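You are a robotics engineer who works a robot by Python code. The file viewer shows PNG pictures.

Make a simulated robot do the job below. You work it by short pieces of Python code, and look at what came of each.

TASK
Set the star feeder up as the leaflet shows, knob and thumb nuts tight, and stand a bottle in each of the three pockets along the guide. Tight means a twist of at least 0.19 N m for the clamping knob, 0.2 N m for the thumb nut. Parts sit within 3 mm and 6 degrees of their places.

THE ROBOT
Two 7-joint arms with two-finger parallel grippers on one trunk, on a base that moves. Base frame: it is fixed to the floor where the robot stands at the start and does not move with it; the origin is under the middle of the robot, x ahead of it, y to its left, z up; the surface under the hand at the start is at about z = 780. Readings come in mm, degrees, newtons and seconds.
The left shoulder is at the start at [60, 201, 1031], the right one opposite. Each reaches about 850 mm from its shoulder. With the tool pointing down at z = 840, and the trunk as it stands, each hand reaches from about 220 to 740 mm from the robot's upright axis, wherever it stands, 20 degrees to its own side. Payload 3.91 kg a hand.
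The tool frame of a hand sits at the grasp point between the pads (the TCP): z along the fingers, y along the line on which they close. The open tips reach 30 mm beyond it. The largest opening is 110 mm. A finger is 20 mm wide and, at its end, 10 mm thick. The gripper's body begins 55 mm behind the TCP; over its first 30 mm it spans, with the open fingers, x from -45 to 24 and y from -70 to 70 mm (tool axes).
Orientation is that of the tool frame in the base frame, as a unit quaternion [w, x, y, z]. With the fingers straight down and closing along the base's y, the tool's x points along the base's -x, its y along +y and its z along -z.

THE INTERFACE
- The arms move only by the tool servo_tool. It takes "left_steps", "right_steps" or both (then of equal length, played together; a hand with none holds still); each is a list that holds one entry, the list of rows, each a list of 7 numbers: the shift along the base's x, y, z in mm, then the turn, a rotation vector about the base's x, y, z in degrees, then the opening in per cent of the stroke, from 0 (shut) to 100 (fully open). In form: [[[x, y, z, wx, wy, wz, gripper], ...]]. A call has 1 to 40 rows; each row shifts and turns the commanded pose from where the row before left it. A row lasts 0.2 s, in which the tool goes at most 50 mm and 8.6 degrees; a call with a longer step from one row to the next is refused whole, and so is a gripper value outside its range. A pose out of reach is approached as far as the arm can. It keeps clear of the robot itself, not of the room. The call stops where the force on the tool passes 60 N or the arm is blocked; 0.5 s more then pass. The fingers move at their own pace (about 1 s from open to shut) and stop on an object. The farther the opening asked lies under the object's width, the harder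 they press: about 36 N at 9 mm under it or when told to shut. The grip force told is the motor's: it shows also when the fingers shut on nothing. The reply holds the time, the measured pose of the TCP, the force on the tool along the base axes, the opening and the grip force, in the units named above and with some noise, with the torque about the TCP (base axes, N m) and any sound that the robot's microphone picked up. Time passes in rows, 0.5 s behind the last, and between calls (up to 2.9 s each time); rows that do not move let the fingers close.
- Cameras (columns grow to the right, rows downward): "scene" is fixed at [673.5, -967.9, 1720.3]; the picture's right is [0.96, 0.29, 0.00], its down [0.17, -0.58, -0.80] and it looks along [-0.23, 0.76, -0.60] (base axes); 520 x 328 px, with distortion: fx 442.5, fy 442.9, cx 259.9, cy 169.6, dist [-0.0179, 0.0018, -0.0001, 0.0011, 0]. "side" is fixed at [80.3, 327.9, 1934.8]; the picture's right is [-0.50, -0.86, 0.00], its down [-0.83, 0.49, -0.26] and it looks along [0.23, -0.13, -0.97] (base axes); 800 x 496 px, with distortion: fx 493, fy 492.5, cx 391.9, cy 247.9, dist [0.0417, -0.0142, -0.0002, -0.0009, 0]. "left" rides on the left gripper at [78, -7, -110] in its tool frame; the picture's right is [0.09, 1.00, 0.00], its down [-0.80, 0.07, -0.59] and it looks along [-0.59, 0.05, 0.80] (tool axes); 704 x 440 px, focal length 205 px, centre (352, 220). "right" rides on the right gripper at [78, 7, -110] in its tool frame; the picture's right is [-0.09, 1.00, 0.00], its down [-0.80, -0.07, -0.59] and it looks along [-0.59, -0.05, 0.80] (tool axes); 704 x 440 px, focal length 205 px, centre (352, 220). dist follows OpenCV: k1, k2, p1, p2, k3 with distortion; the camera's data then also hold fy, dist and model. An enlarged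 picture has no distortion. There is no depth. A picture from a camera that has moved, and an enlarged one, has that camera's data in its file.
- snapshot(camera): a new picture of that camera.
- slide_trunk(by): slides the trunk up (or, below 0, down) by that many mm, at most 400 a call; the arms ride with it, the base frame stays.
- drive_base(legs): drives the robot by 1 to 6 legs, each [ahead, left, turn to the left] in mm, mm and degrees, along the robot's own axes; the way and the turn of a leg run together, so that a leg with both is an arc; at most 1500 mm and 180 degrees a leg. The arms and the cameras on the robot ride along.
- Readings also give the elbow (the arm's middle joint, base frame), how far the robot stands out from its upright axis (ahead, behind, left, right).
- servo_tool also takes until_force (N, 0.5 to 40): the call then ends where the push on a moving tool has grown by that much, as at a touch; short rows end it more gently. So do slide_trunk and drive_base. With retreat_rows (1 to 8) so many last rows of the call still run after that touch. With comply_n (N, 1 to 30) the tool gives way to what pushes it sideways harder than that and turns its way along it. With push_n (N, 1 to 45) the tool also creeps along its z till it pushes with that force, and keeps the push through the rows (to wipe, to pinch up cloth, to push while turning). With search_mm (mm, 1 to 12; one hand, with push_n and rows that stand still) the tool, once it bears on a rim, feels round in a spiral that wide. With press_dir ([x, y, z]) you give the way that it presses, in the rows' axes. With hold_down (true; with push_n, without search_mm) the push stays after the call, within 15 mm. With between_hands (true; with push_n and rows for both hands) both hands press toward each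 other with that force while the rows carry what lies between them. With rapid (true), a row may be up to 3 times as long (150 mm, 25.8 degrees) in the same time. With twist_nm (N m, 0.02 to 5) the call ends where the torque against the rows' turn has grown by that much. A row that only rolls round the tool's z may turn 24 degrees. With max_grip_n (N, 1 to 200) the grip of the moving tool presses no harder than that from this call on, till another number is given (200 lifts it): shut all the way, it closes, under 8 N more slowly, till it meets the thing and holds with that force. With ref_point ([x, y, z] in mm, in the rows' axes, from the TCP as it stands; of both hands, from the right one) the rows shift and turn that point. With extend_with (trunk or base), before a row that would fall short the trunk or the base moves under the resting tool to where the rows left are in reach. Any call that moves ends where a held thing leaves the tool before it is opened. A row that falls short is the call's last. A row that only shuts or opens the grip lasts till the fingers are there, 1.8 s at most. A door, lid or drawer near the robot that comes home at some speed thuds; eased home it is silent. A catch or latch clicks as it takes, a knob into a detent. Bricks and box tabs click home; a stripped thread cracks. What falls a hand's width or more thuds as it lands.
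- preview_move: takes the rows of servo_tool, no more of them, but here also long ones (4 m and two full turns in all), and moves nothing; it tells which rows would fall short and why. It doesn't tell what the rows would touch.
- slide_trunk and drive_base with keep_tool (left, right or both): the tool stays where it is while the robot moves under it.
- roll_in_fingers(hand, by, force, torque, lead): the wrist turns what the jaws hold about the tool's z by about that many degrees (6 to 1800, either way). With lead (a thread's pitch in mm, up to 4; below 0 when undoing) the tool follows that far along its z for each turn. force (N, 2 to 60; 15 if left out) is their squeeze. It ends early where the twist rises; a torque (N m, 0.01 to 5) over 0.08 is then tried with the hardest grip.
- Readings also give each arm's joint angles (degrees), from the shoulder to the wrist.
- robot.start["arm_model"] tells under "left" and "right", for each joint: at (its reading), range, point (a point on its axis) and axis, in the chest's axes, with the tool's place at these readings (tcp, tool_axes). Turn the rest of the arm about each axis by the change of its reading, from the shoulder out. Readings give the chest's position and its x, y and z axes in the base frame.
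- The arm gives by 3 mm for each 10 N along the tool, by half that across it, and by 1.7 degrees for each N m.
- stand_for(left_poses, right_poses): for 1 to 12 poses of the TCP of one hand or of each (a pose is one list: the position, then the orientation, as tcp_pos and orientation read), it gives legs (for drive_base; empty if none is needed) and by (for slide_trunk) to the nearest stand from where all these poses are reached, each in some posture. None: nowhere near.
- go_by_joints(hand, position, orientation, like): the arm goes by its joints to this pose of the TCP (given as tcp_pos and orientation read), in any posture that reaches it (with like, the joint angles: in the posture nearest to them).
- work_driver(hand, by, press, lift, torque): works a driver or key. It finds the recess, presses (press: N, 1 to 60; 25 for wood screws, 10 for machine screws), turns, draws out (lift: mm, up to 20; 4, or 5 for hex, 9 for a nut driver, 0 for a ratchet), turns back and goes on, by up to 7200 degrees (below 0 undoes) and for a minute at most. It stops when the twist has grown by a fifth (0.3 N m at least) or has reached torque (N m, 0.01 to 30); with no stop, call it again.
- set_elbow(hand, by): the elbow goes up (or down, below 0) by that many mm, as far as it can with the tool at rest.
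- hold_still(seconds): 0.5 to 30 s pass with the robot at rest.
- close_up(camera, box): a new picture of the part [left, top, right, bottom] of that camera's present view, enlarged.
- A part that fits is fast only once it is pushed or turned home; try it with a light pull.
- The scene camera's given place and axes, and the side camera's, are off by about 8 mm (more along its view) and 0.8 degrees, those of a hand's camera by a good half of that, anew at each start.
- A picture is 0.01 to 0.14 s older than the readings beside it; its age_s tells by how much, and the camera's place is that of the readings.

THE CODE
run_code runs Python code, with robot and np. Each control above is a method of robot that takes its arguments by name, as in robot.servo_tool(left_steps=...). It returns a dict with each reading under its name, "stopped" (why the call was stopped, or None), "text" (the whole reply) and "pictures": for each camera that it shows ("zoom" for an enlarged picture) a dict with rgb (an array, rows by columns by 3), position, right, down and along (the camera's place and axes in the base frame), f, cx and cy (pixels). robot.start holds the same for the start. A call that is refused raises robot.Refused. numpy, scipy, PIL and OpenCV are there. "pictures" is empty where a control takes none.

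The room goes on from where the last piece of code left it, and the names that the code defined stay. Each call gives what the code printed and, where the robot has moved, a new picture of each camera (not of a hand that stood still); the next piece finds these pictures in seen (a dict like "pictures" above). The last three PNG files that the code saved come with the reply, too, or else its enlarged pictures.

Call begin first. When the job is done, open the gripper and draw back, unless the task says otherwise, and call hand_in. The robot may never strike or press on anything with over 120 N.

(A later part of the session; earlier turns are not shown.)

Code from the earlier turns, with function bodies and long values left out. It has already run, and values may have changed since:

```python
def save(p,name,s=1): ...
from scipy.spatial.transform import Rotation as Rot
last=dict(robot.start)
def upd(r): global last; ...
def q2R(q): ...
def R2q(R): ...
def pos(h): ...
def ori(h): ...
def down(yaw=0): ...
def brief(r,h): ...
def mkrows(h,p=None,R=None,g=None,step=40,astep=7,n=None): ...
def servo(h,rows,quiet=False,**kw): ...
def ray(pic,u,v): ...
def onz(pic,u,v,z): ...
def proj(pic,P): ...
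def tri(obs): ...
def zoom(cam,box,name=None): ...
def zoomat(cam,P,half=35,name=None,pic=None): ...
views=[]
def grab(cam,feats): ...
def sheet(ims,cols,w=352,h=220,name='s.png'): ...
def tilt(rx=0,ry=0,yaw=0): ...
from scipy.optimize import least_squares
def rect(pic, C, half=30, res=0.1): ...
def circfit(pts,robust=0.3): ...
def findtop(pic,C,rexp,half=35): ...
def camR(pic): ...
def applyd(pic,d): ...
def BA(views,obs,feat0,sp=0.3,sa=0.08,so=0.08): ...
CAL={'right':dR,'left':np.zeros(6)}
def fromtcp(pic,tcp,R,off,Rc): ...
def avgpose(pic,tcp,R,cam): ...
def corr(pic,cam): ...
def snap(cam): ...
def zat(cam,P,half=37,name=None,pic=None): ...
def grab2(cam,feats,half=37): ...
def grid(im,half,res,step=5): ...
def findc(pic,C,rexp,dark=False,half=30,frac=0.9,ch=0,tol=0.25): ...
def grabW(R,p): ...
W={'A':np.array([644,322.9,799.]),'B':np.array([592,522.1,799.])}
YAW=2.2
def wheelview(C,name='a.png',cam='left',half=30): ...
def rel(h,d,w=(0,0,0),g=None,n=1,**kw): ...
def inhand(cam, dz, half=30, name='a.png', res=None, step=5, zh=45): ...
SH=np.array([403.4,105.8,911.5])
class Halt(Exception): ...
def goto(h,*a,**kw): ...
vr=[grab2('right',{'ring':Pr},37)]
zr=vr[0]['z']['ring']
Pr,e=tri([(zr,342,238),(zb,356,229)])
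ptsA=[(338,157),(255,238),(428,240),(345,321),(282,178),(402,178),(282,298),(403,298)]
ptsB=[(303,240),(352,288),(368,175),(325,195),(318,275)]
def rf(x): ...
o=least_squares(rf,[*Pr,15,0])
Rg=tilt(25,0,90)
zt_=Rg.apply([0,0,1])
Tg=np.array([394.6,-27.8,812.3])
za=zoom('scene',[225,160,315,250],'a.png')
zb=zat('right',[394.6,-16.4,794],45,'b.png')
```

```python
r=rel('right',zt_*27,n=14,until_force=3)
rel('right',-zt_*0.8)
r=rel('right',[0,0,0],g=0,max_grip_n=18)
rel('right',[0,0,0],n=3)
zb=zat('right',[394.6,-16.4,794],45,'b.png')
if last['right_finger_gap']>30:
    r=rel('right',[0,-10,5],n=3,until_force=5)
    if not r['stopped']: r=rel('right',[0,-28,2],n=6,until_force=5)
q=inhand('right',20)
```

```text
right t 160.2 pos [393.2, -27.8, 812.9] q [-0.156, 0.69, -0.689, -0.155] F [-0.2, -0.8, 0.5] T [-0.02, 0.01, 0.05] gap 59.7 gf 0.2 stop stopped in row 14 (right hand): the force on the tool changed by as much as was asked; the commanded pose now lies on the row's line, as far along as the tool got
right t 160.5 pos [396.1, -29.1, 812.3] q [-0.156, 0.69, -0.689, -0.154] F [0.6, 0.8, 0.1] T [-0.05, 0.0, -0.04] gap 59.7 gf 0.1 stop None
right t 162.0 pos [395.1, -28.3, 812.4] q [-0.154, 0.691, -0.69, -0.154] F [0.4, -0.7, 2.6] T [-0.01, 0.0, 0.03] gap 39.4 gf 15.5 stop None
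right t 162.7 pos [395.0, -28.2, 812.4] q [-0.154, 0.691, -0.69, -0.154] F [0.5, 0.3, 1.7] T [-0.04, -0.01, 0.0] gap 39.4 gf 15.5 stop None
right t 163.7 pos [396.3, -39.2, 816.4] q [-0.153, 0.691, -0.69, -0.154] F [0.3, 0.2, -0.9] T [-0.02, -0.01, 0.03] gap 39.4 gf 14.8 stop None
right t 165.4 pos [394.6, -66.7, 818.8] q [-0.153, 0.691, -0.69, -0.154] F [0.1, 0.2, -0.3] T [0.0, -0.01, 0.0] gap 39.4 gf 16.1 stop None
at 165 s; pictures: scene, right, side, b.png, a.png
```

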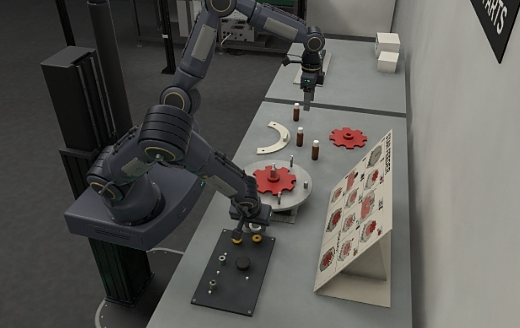

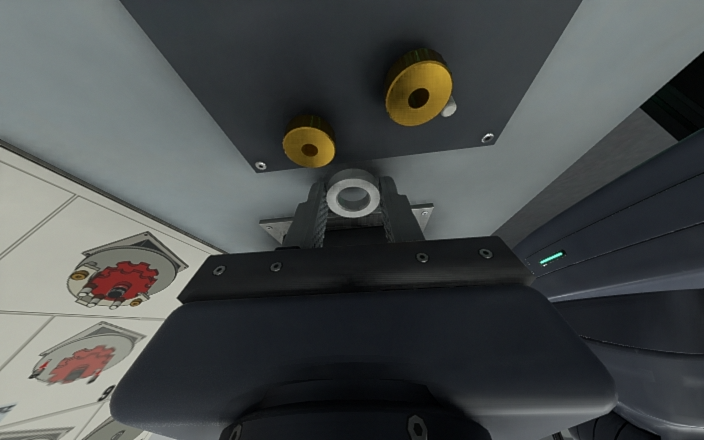

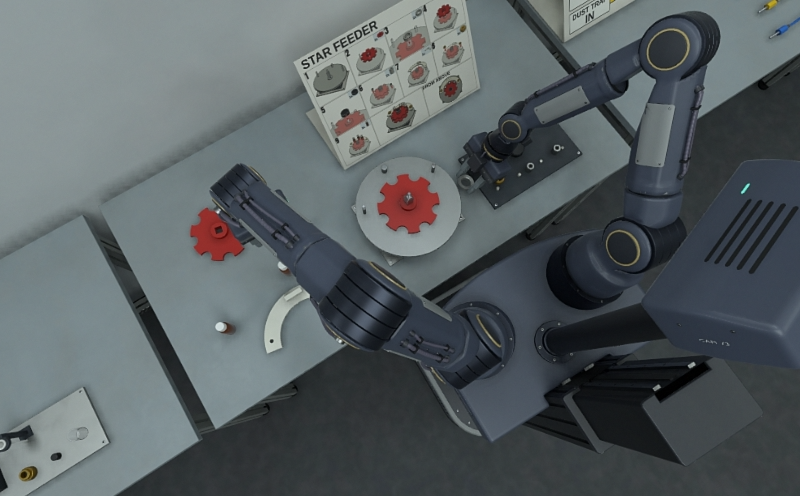

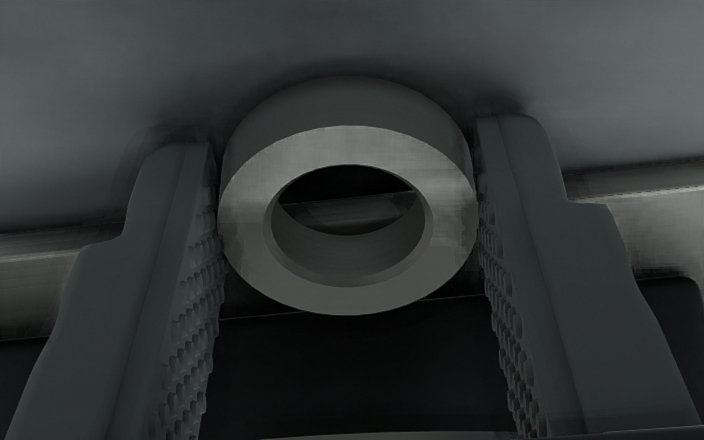

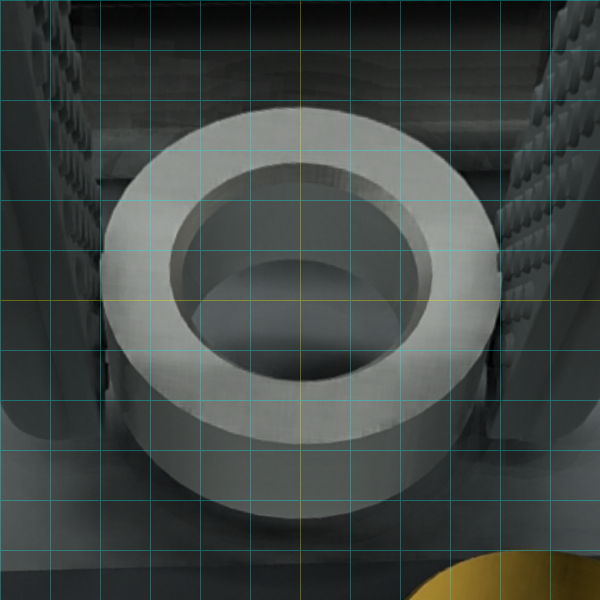

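```python
Rn=tilt(13,0,90)
tip=np.array([394.6,-52,791.])
goto('right',tip-30*Rn.apply([0,0,1]),Rn,astep=4)
r=rel('right',[0,0,-14],n=10,until_force=3)
rel('right',[0,0,0],g=54)
rel('right',[0,0,25],n=3)
goto('right',[394.6,-51,845],down(90),astep=5)
p=wheelview([394.6,-51,792],cam='right')
res,_=findtop(p,[394.6,-51,792],19.3);print(res)
```

```text
right t 166.7 pos [394.9, -56.9, 820.8] q [-0.08, 0.703, -0.703, -0.078] F [-0.4, 0.2, -0.4] T [-0.02, -0.01, -0.01] gap 39.4 gf 15.4 stop None
right t 169.0 pos [394.5, -57.9, 811.1] q [-0.08, 0.703, -0.703, -0.078] F [0.3, -0.9, 0.1] T [-0.02, 0.0, 0.0] gap 39.4 gf 16.2 stop stopped in row 9 (right hand): the force on the tool changed by as much as was asked; the commanded pose now lies on the row's line, as far along as the tool got
right t 169.7 pos [394.6, -57.6, 812.9] q [-0.079, 0.703, -0.702, -0.078] F [1.3, -0.6, 0.7] T [0.0, 0.0, 0.0] gap 59.0 gf 0.1 stop None
right t 170.7 pos [394.7, -57.4, 837.0] q [0.079, -0.703, 0.703, 0.078] F [-0.3, -0.7, 0.2] T [-0.01, -0.01, 0.0] gap 59.4 gf 0.1 stop None
right t 171.8 pos [396.1, -51.0, 843.6] q [-0.001, 0.708, -0.707, -0.002] F [-0.4, -0.6, -0.7] T [0.0, 0.0, 0.0] gap 59.4 gf 0.1 stop None
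(array([395.4968902 , -51.43236329, 792.        ]), np.float64(20.003518529499715), np.float64(5.030293455952749))
at 172 s; pictures: scene, right, side, a.png
```

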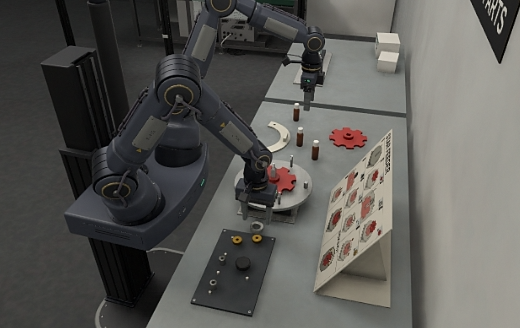

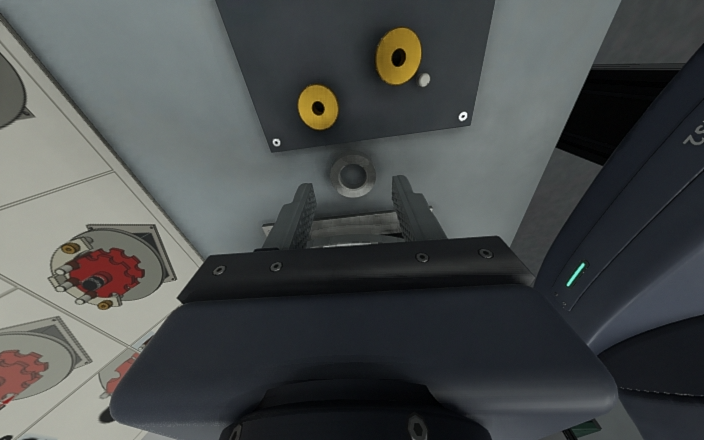

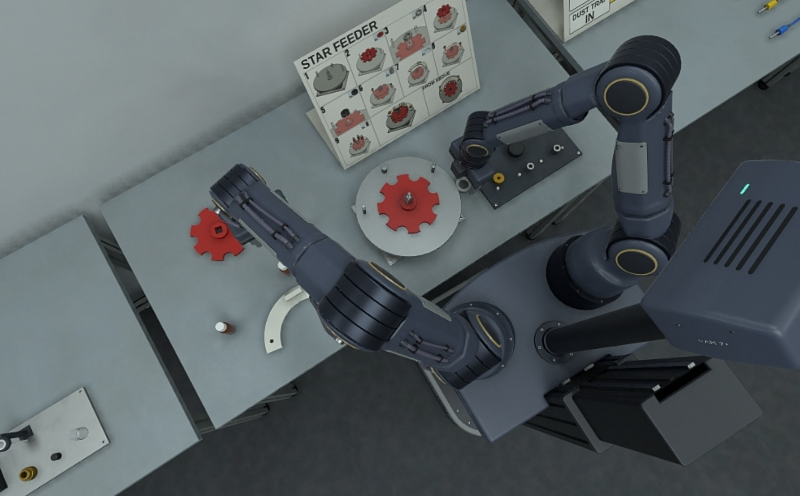

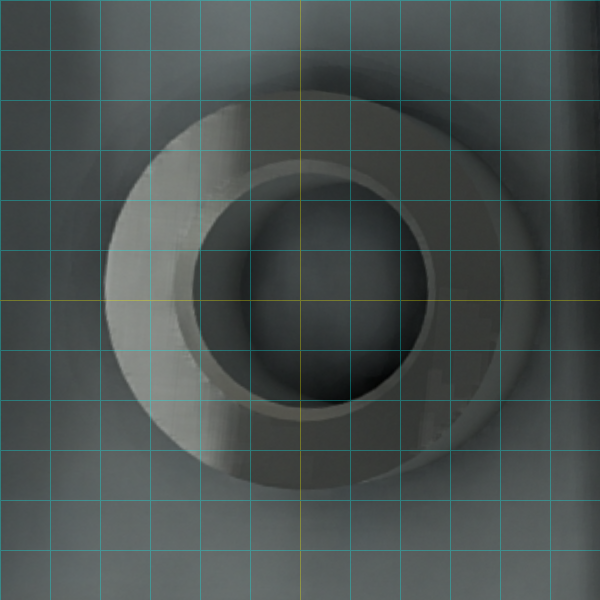

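```python
r=rel('right',[-0.3,-0.5,-38],n=19,until_force=3)
rel('right',[0,0,0.4])
r=rel('right',[0,0,0],g=0,max_grip_n=20)
rel('right',[0,0,0],n=3)
zg=pos('right')[2]
def ih(cam,dz,half=30,res=0.15,step=5):
    q=inhand(cam,dz,name=None);im,_=rect(q,[0,0,-dz],half,res);return grid(im,half,res,step)
ims=[ih('right',zg-792)]
rel('right',[0,0,12],n=3)
ims.append(ih('right',zg-792))
upd(robot.hold_still(seconds=6));print(last['right_mean force'],last['right_finger_gap'])
ims.append(ih('right',zg-792))
sheet(ims,3,400,400,'a.png')
```

```text
right t 176.1 pos [394.8, -49.7, 809.6] q [-0.001, 0.709, -0.705, -0.003] F [-1.5, 0.0, 1.7] T [0.01, -0.01, 0.08] gap 59.1 gf 0.0 stop stopped in row 19 (right hand): the force on the tool changed by as much as was asked; the commanded pose now lies on the row's line, as far along as the tool got
right t 176.6 pos [396.0, -52.5, 810.2] q [-0.001, 0.709, -0.705, -0.003] F [-0.5, 0.2, -0.2] T [-0.05, -0.03, -0.01] gap 59.2 gf 0.1 stop None
right t 178.5 pos [395.8, -52.5, 809.8] q [-0.001, 0.709, -0.705, -0.002] F [-0.3, 0.8, 0.4] T [-0.01, -0.04, 0.01] gap 38.8 gf 20.9 stop None
right t 179.1 pos [395.8, -52.5, 809.8] q [-0.001, 0.709, -0.705, -0.002] F [-0.4, 0.3, 0.2] T [0.01, -0.01, 0.03] gap 38.8 gf 20.5 stop None
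right t 180.1 pos [394.4, -51.3, 822.7] q [-0.001, 0.708, -0.706, -0.001] F [-0.2, 0.4, -1.5] T [0.0, 0.01, -0.01] gap 38.8 gf 20.9 stop None
[-0.1, 0.02, -0.23] 38.8
at 186 s; pictures: scene, right, side, a.png
```

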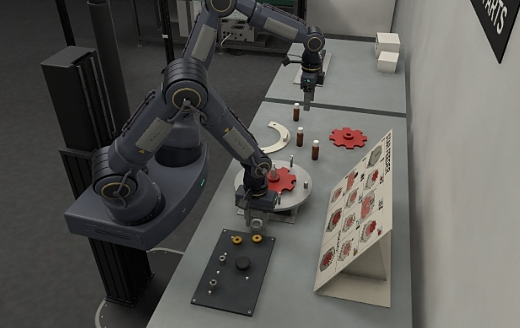

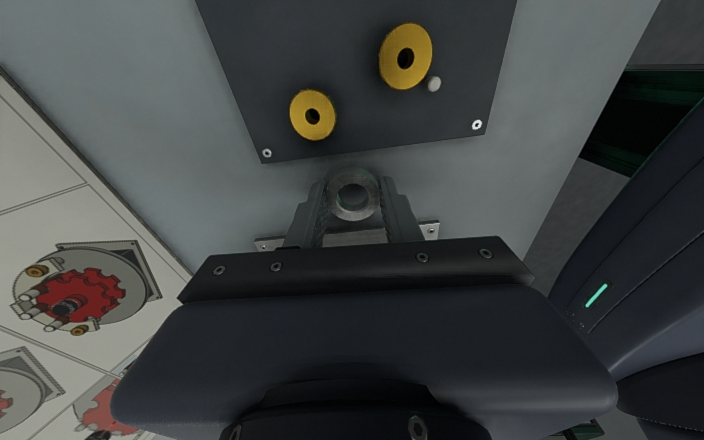

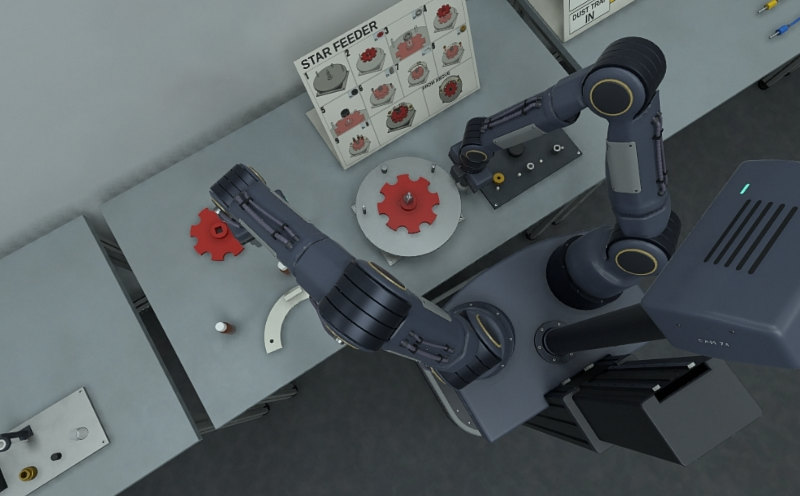

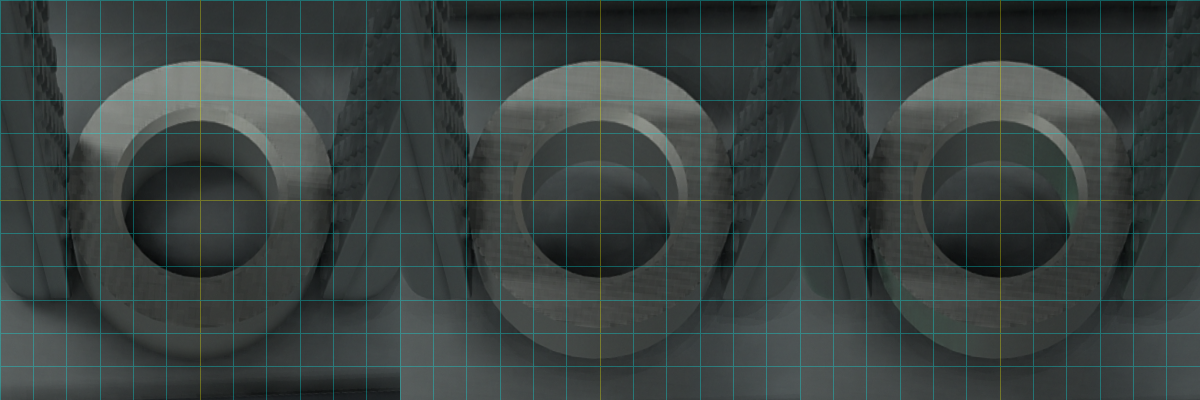

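```python
print(robot.preview_move(right_steps=[mkrows('right',[403,105,895],down(90))])['text'])
goto('right',[396,-58,955],down(90),step=15)
goto('right',[SH[0],SH[1]-0.8,955],down(90),step=15)
ims=[ih('right',zg-792)]
r=rel('right',[0,0,-22],n=8,until_force=4)
ims.append(ih('right',zg-792))
ims.append(ih('right',pos('right')[2]-912.5))
sheet(ims,3,400,400,'a.png')
```

```text
every row is in reach
right t 188.2 pos [396.6, -58.2, 952.9] q [0.001, -0.705, 0.709, 0.001] F [0.4, 0.0, 0.0] T [0.0, 0.01, -0.02] gap 38.8 gf 20.4 stop None
right t 191.0 pos [402.1, 104.4, 956.5] q [0.001, 0.708, -0.706, -0.001] F [0.4, 0.0, 0.0] T [0.0, 0.01, 0.01] gap 38.8 gf 20.8 stop None
right t 193.0 pos [403.9, 104.1, 934.8] q [0.001, 0.708, -0.706, -0.002] F [0.4, 0.6, -0.1] T [0.02, -0.02, 0.03] gap 38.8 gf 21.3 stop None
at 193 s; pictures: scene, right, side, a.png
```

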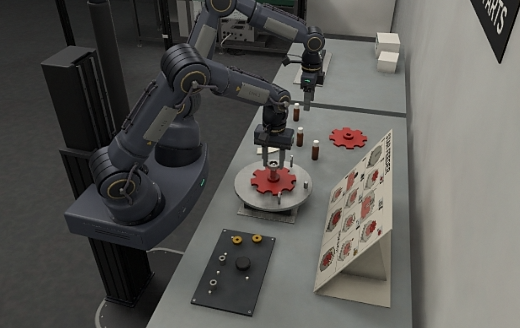

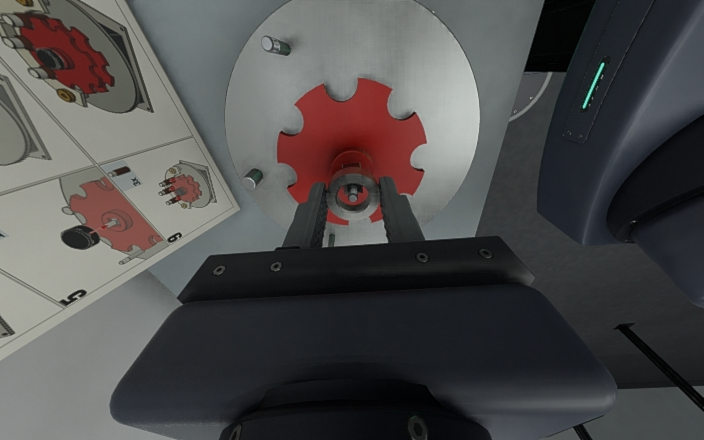

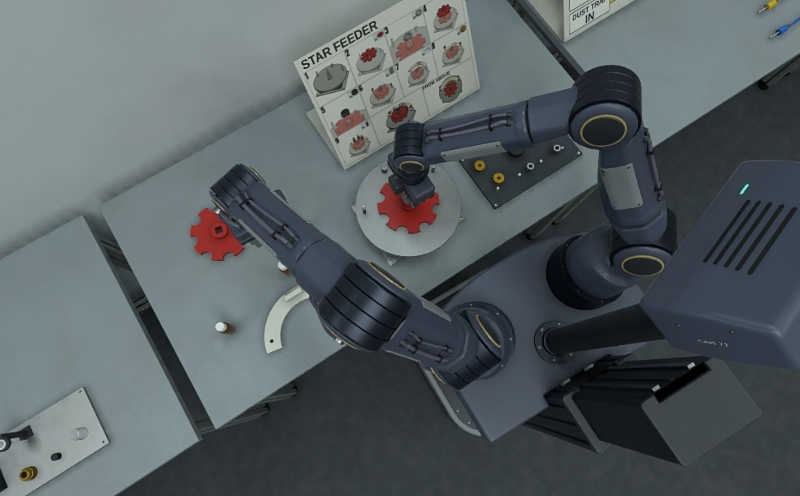

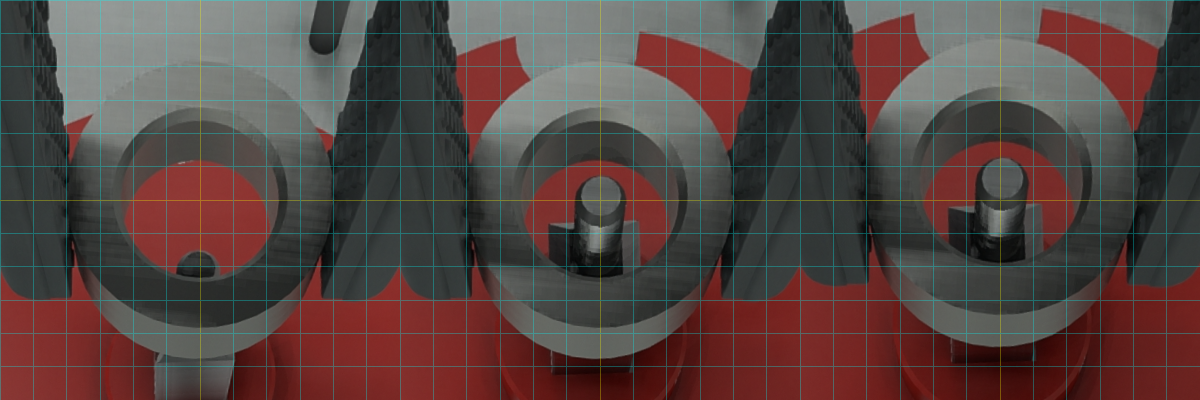

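```python
rel('right',[-0.2,1.3,0])
r=rel('right',[0,0,-44],n=22,until_force=4)
upd(robot.hold_still(seconds=0.6));print(last['right_mean force'],last['right_tcp_pos'])
ims=[ih('right',zg-792)]
sheet(ims,1,400,400,'a.png')
zoom('scene',[235,140,315,220],'b.png');
```

```text
right t 193.5 pos [403.4, 107.3, 934.0] q [0.001, 0.708, -0.706, -0.001] F [0.2, 0.8, 0.8] T [0.0, 0.01, 0.0] gap 38.8 gf 21.2 stop None
right t 198.3 pos [403.0, 105.0, 896.5] q [0.001, 0.708, -0.706, -0.001] F [0.8, -0.1, -0.5] T [-0.01, -0.03, 0.01] gap 38.8 gf 20.9 stop stopped in row 22 (right hand): the force on the tool changed by as much as was asked; the commanded pose now lies on the row's line, as far along as the tool got
[-0.21, -0.03, -0.36] [403.0, 105.3, 896.6]
at 199 s; pictures: scene, right, side, a.png, b.png
```

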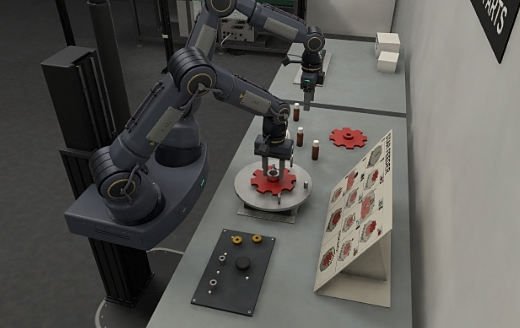

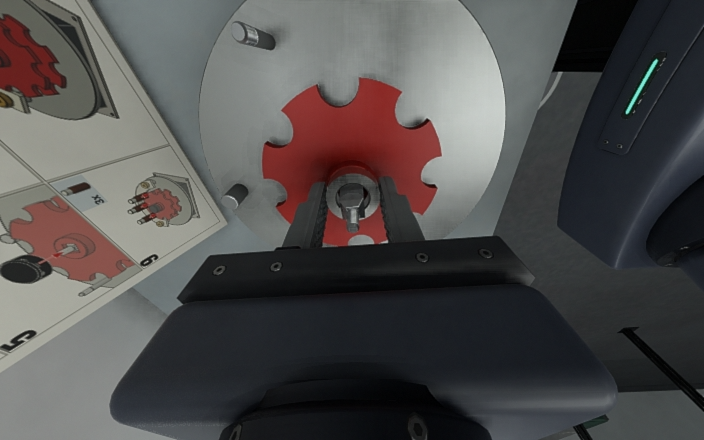

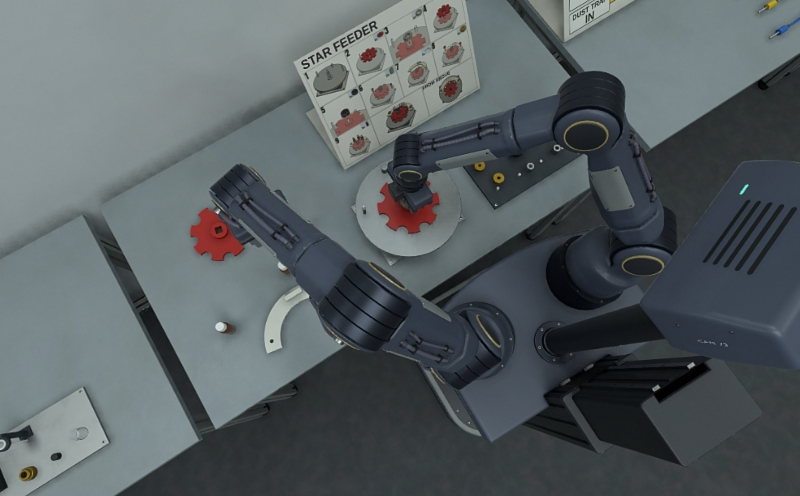

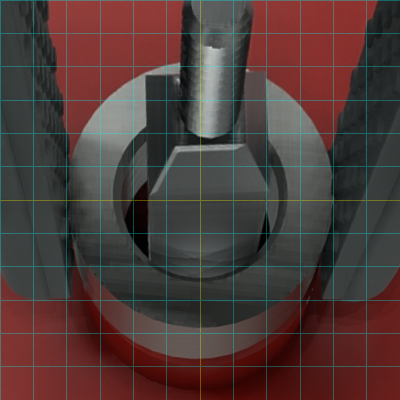

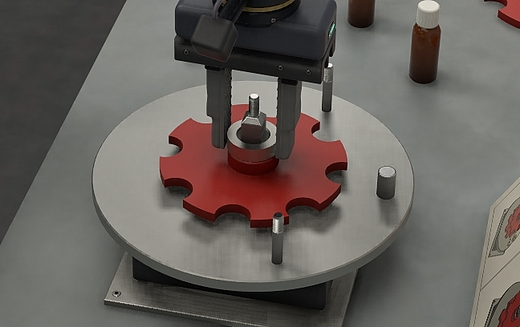

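```python
rel('right',[0,0,0],g=54)
rel('right',[0,0,85],n=5)
goto('right',[400,-230,980],down(0))
goto('left',[560,500,930],down(-9.2))
goto('left',[592,522.1,845],down(-9.2),step=20)
p=wheelview(W['B'])
```

```text
right t 199.8 pos [404.0, 106.1, 895.6] q [0.002, 0.708, -0.706, -0.001] F [0.2, -0.6, -0.5] T [-0.02, 0.0, -0.02] gap 59.2 gf 0.1 stop None
right t 201.1 pos [402.1, 105.4, 982.3] q [0.002, 0.709, -0.706, -0.002] F [-0.2, -0.2, 0.4] T [0.0, -0.01, 0.01] gap 59.2 gf 0.1 stop None
right t 204.3 pos [399.7, -230.1, 978.2] q [-0.001, 0.0, 1.0, -0.001] F [-0.2, 0.3, -0.4] T [-0.01, -0.04, 0.0] gap 59.2 gf 0.1 stop None
left t 205.8 pos [558.5, 499.1, 929.4] q [-0.002, 0.081, 0.997, 0.001] F [-0.7, -0.1, -0.2] T [0.0, 0.02, 0.03] gap 64.0 gf 0.0 stop None
left t 207.4 pos [591.9, 522.5, 845.4] q [0.002, 0.081, 0.997, -0.002] F [0.2, -0.1, -0.2] T [0.01, -0.02, 0.01] gap 64.0 gf 0.1 stop None
at 207 s; pictures: scene, right, left, side, a.png
```

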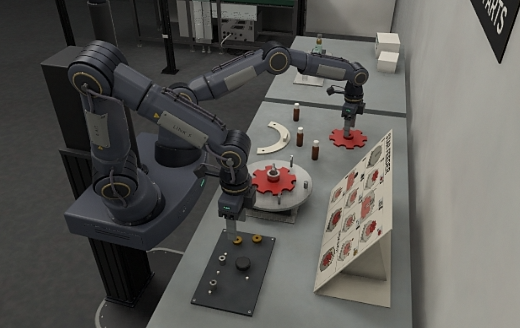

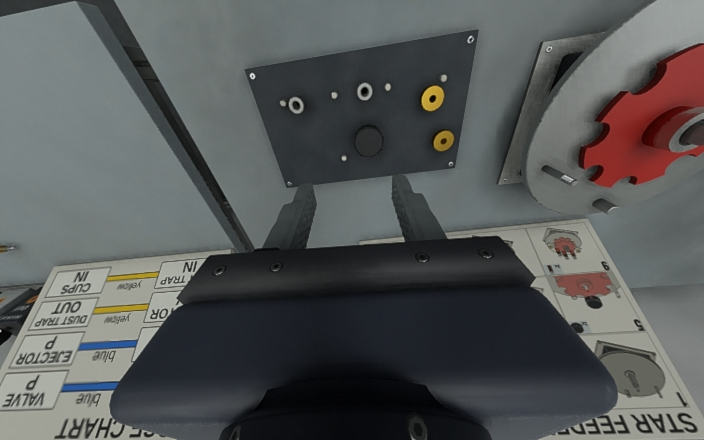

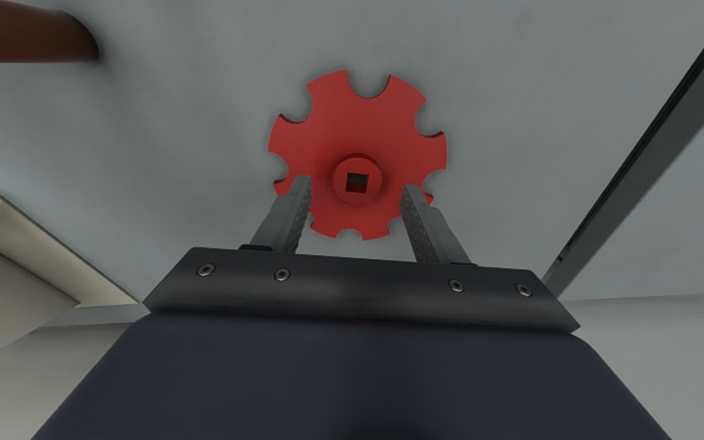

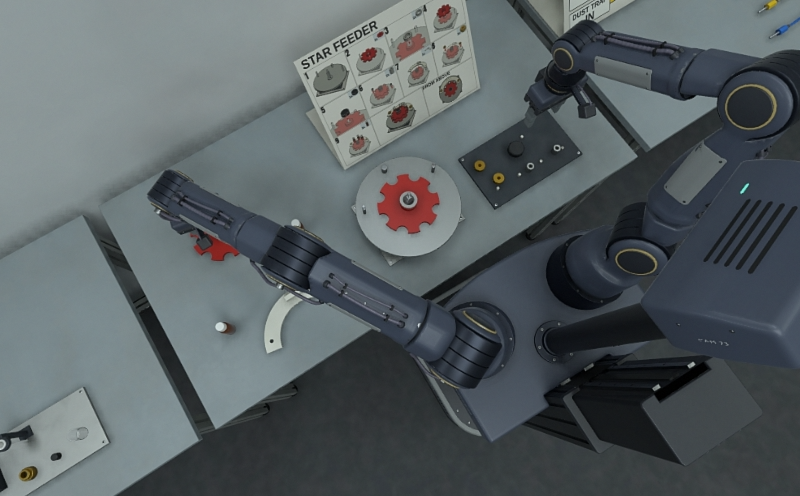

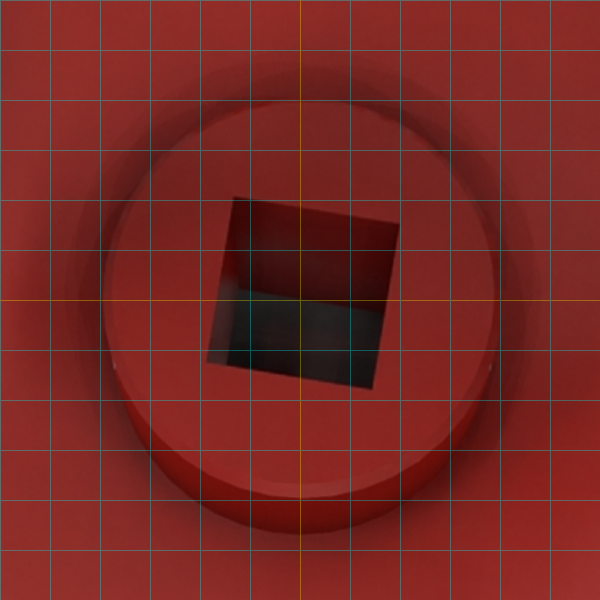

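```python
r=rel('left',[0.4,-0.4,-34],n=17,until_force=4)
rel('left',[0,0,0.5])
rel('left',[0,0,0],g=0)
zg=pos('left')[2]
ims=[ih('left',zg-799.5)]
rel('left',[0,0,15],n=3)
ims.append(ih('left',zg-799.5))
upd(robot.hold_still(seconds=3));print(last['left_mean force'],last['left_finger_gap'])
ims.append(ih('left',zg-799.5))
sheet(ims,3,400,400,'a.png')
```

```text
left t 211.2 pos [593.7, 523.3, 818.0] q [0.003, 0.081, 0.997, -0.001] F [0.2, -0.7, 0.5] T [0.03, -0.02, -0.02] gap 64.0 gf 0.1 stop stopped in row 17 (left hand): the force on the tool changed by as much as was asked; the commanded pose now lies on the row's line, as far along as the tool got
left t 211.5 pos [593.7, 523.3, 818.0] q [0.003, 0.081, 0.997, -0.001] F [0.2, -0.4, 0.9] T [0.03, 0.0, -0.02] gap 64.0 gf 0.0 stop None
left t 213.0 pos [593.5, 522.8, 818.2] q [0.002, 0.081, 0.997, -0.001] F [-1.2, -1.4, 3.2] T [0.02, -0.28, -0.04] gap 39.4 gf 36.4 stop None
left t 214.0 pos [593.6, 524.3, 833.5] q [0.002, 0.08, 0.997, -0.002] F [-0.4, 0.2, -1.6] T [-0.02, 0.02, -0.04] gap 39.4 gf 35.5 stop None
[-0.03, -0.12, -1.75] 39.4
at 217 s; pictures: scene, left, side, a.png
```

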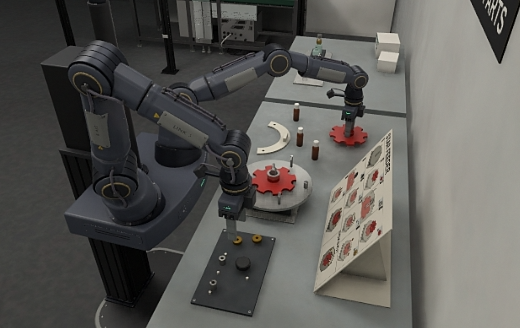

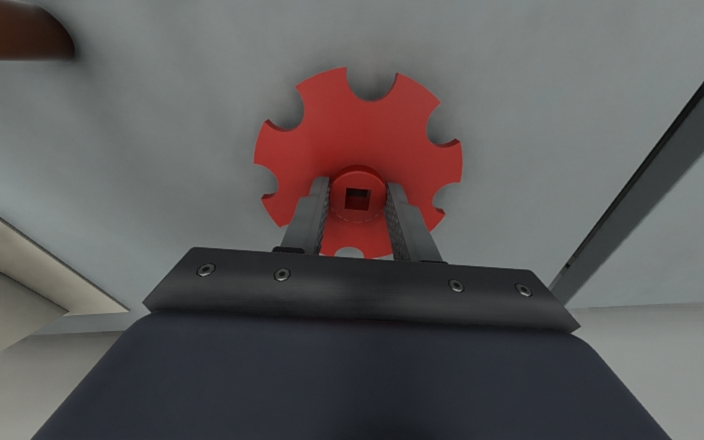

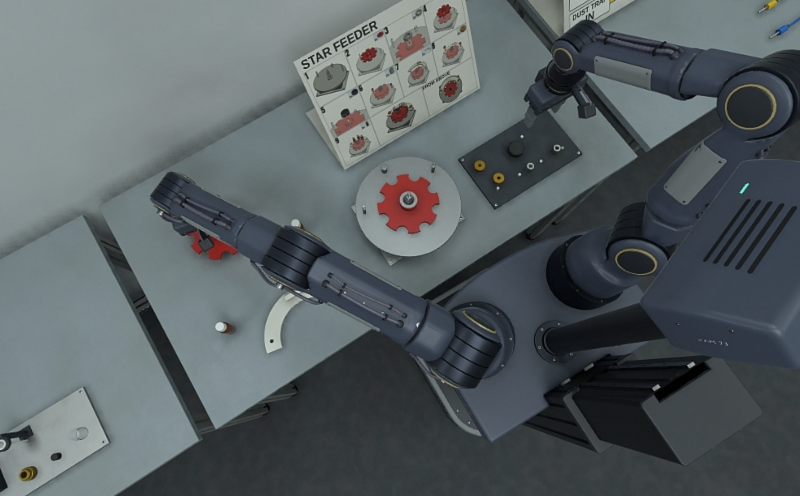

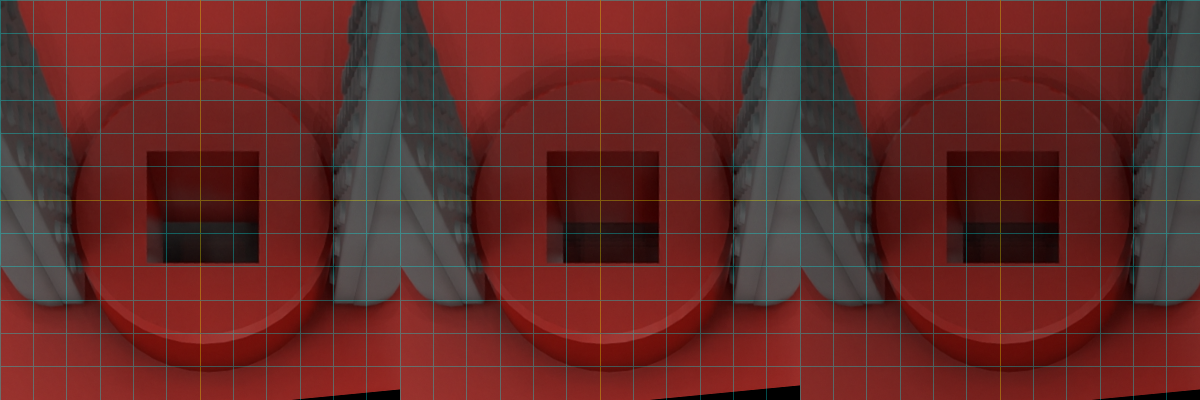

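```python
goto('left',[605,480,850],step=15)
goto('left',[615,330,915],down(YAW),step=18)
goto('left',[540,265,935],step=18)
goto('left',[470,200,965],step=18)
goto('left',[SH[0]+1.2,SH[1]+0.3,965],down(YAW),step=15)
ims=[ih('left',zg-799.5)]
r=rel('left',[0,0,-28],n=10,until_force=5)
ims.append(ih('left',pos('left')[2]-913.5,15,0.075,1))
sheet(ims,2,400,400,'a.png')
```

```text
left t 218.3 pos [604.7, 478.7, 849.2] q [0.001, 0.08, 0.997, -0.001] F [0.6, -0.2, -3.1] T [0.03, 0.0, 0.01] gap 39.4 gf 36.3 stop None
left t 220.7 pos [614.7, 328.9, 915.2] q [-0.001, -0.018, 1.0, 0.001] F [0.5, 0.6, -1.0] T [-0.03, 0.01, 0.0] gap 39.4 gf 35.8 stop None
left t 222.4 pos [538.1, 265.2, 934.0] q [0.0, -0.018, 1.0, 0.0] F [-0.5, -0.4, -1.4] T [0.0, -0.02, -0.01] gap 39.4 gf 35.7 stop None
left t 224.1 pos [469.3, 200.3, 966.6] q [0.0, -0.018, 1.0, 0.0] F [-0.5, 0.1, -1.7] T [0.02, -0.02, 0.04] gap 39.4 gf 36.2 stop None
left t 226.6 pos [406.4, 104.8, 965.3] q [0.0, -0.018, 1.0, 0.0] F [0.2, -0.4, -1.7] T [0.03, 0.01, -0.01] gap 39.4 gf 36.4 stop None
left t 228.9 pos [405.1, 105.3, 938.3] q [0.0, -0.018, 1.0, 0.0] F [-0.5, 0.2, -2.1] T [0.0, -0.02, 0.03] gap 39.4 gf 36.3 stop None
at 229 s; pictures: scene, left, side, a.png
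```

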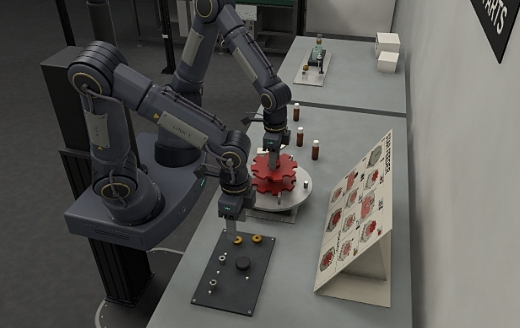

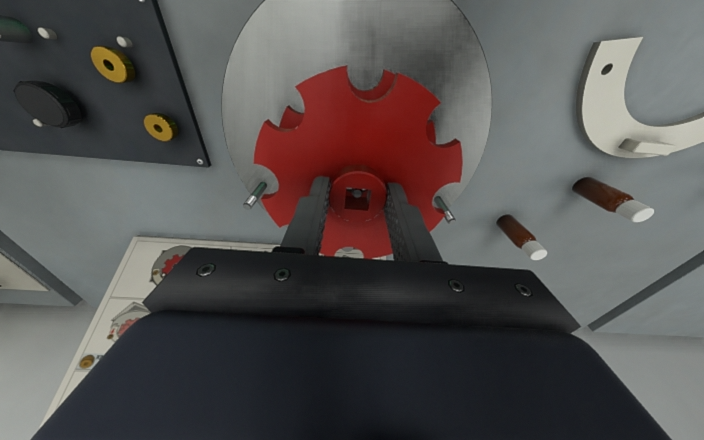

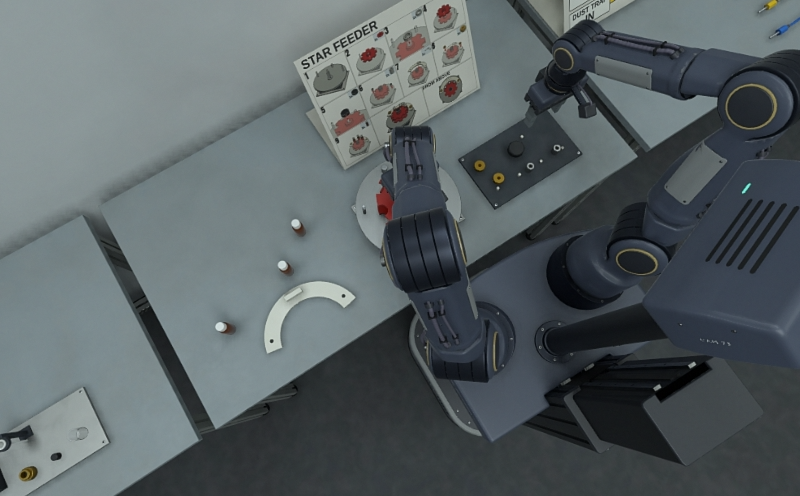

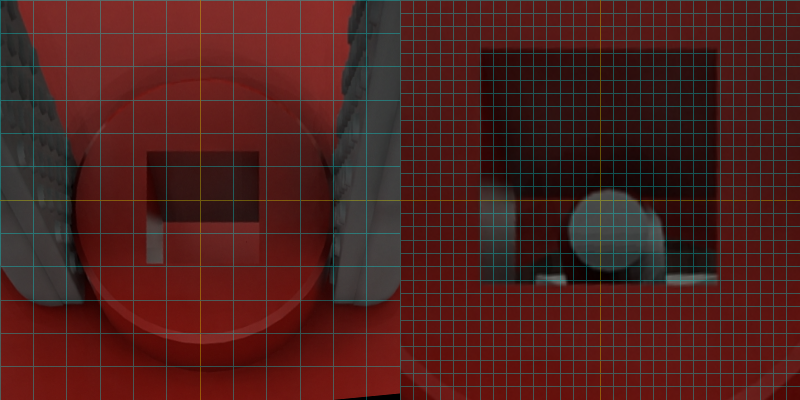

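```python
rel('left',[-0.5,0,0])
r=rel('left',[0,0,-28],n=14,until_force=7)
upd(robot.hold_still(seconds=0.6));print(last['left_mean force'],last['left_tcp_pos'])
zoom('scene',[235,135,315,215],'b.png');
ims=[ih('left',zg-799.5)];sheet(ims,1,400,400,'a.png')
```

```text
left t 229.2 pos [405.0, 105.3, 938.3] q [0.0, -0.018, 1.0, 0.0] F [-0.2, -0.4, -1.9] T [0.03, -0.01, 0.0] gap 39.4 gf 36.1 stop None
left t 232.4 pos [405.0, 105.2, 915.8] q [-0.001, -0.022, 1.0, 0.001] F [-3.1, 0.6, -0.7] T [-0.01, 0.03, -0.06] gap 39.4 gf 36.2 stop stopped in row 13 (left hand): the force on the tool changed by as much as was asked; the commanded pose now lies on the row's line, as far along as the tool got
[-3.35, 0.15, 0.37] [405.0, 105.2, 915.8]
at 233 s; pictures: scene, left, side, b.png, a.png
```

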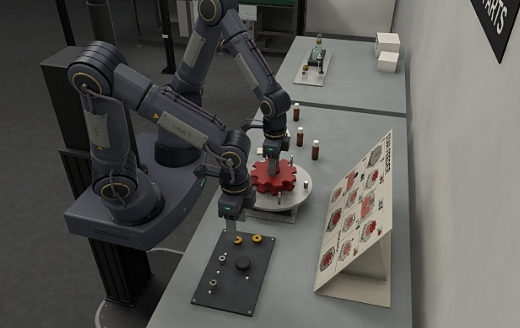

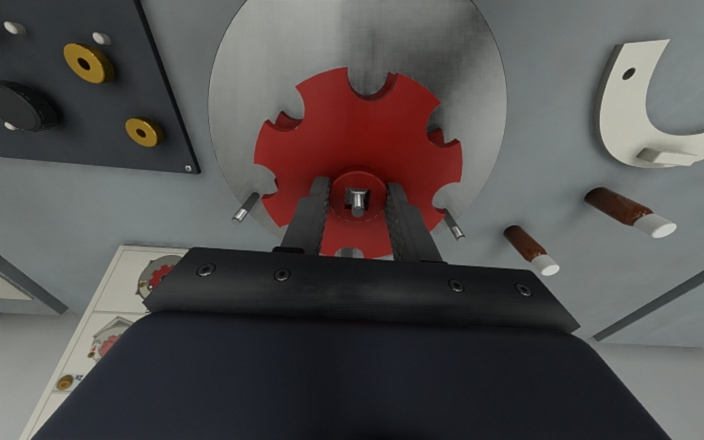

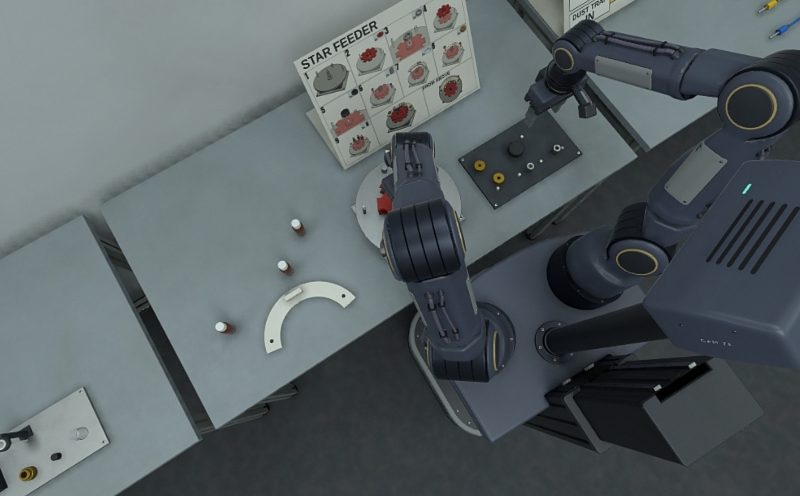

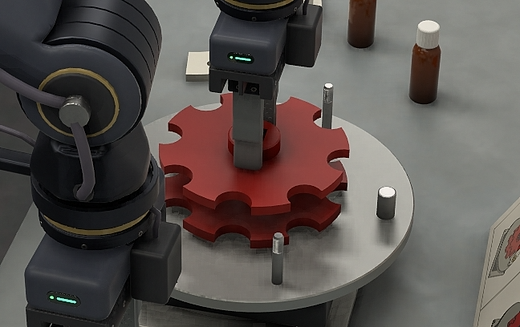

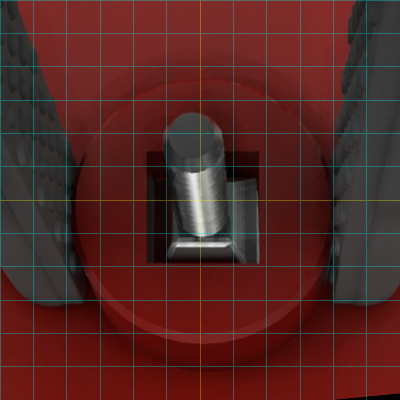

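```python
rel('left',[-0.6,0,0])
rel('left',[0,0,0],g=58)
rel('left',[0,0,80],n=4)
goto('left',[430,420,1000],down(0))
K=np.array([401.8,-208.8,808])
goto('right',[478,-216,900],down(0),g=60)
k1=zat('right',K,37)
goto('right',[402,-209,865],down(0),step=25)
k2=zat('right',K,37)
def br(im,g=2.5): return np.clip(im.astype(float)*g,0,255).astype(np.uint8)
ims=[]
for p in (k1,k2,corr(applyd(avgpose(views[8]['z']['knob'],views[8]['tcp'],views[8]['R'],'right'),CAL['right']),'right'),applyd(avgpose(views[9]['z']['knob'],views[9]['tcp'],views[9]['R'],'right'),CAL['right'])):
    im,_=rect(p,K,30,0.12);ims.append(grid(br(im),30,.12))
sheet(ims,2,500,500,'a.png')
```

```text
left t 233.3 pos [405.0, 105.2, 915.8] q [-0.001, -0.022, 1.0, 0.001] F [-3.3, 0.5, 0.2] T [-0.01, 0.04, -0.05] gap 39.4 gf 36.1 stop None
left t 234.4 pos [405.4, 105.8, 915.8] q [0.0, -0.022, 1.0, 0.002] F [0.4, 0.1, 0.4] T [-0.01, -0.03, -0.02] gap 64.1 gf 0.1 stop None
left t 235.7 pos [404.4, 105.5, 997.3] q [0.0, -0.022, 1.0, 0.002] F [-0.5, -1.3, 1.0] T [0.0, 0.0, 0.02] gap 64.1 gf 0.1 stop None
left t 238.4 pos [430.2, 420.0, 998.1] q [0.001, 0.002, 1.0, 0.0] F [0.2, -0.1, 0.6] T [0.02, 0.07, 0.0] gap 64.1 gf 0.0 stop None
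right t 239.7 pos [477.0, -215.4, 899.7] q [0.0, -0.001, 1.0, -0.001] F [0.2, -1.0, -0.4] T [-0.01, 0.0, -0.01] gap 66.0 gf 0.0 stop None
right t 240.9 pos [401.9, -210.4, 866.1] q [0.001, -0.001, 1.0, -0.002] F [-0.7, 1.3, -0.1] T [-0.03, -0.01, -0.03] gap 66.0 gf 0.1 stop None
at 241 s; pictures: scene, right, left, side, a.png
```

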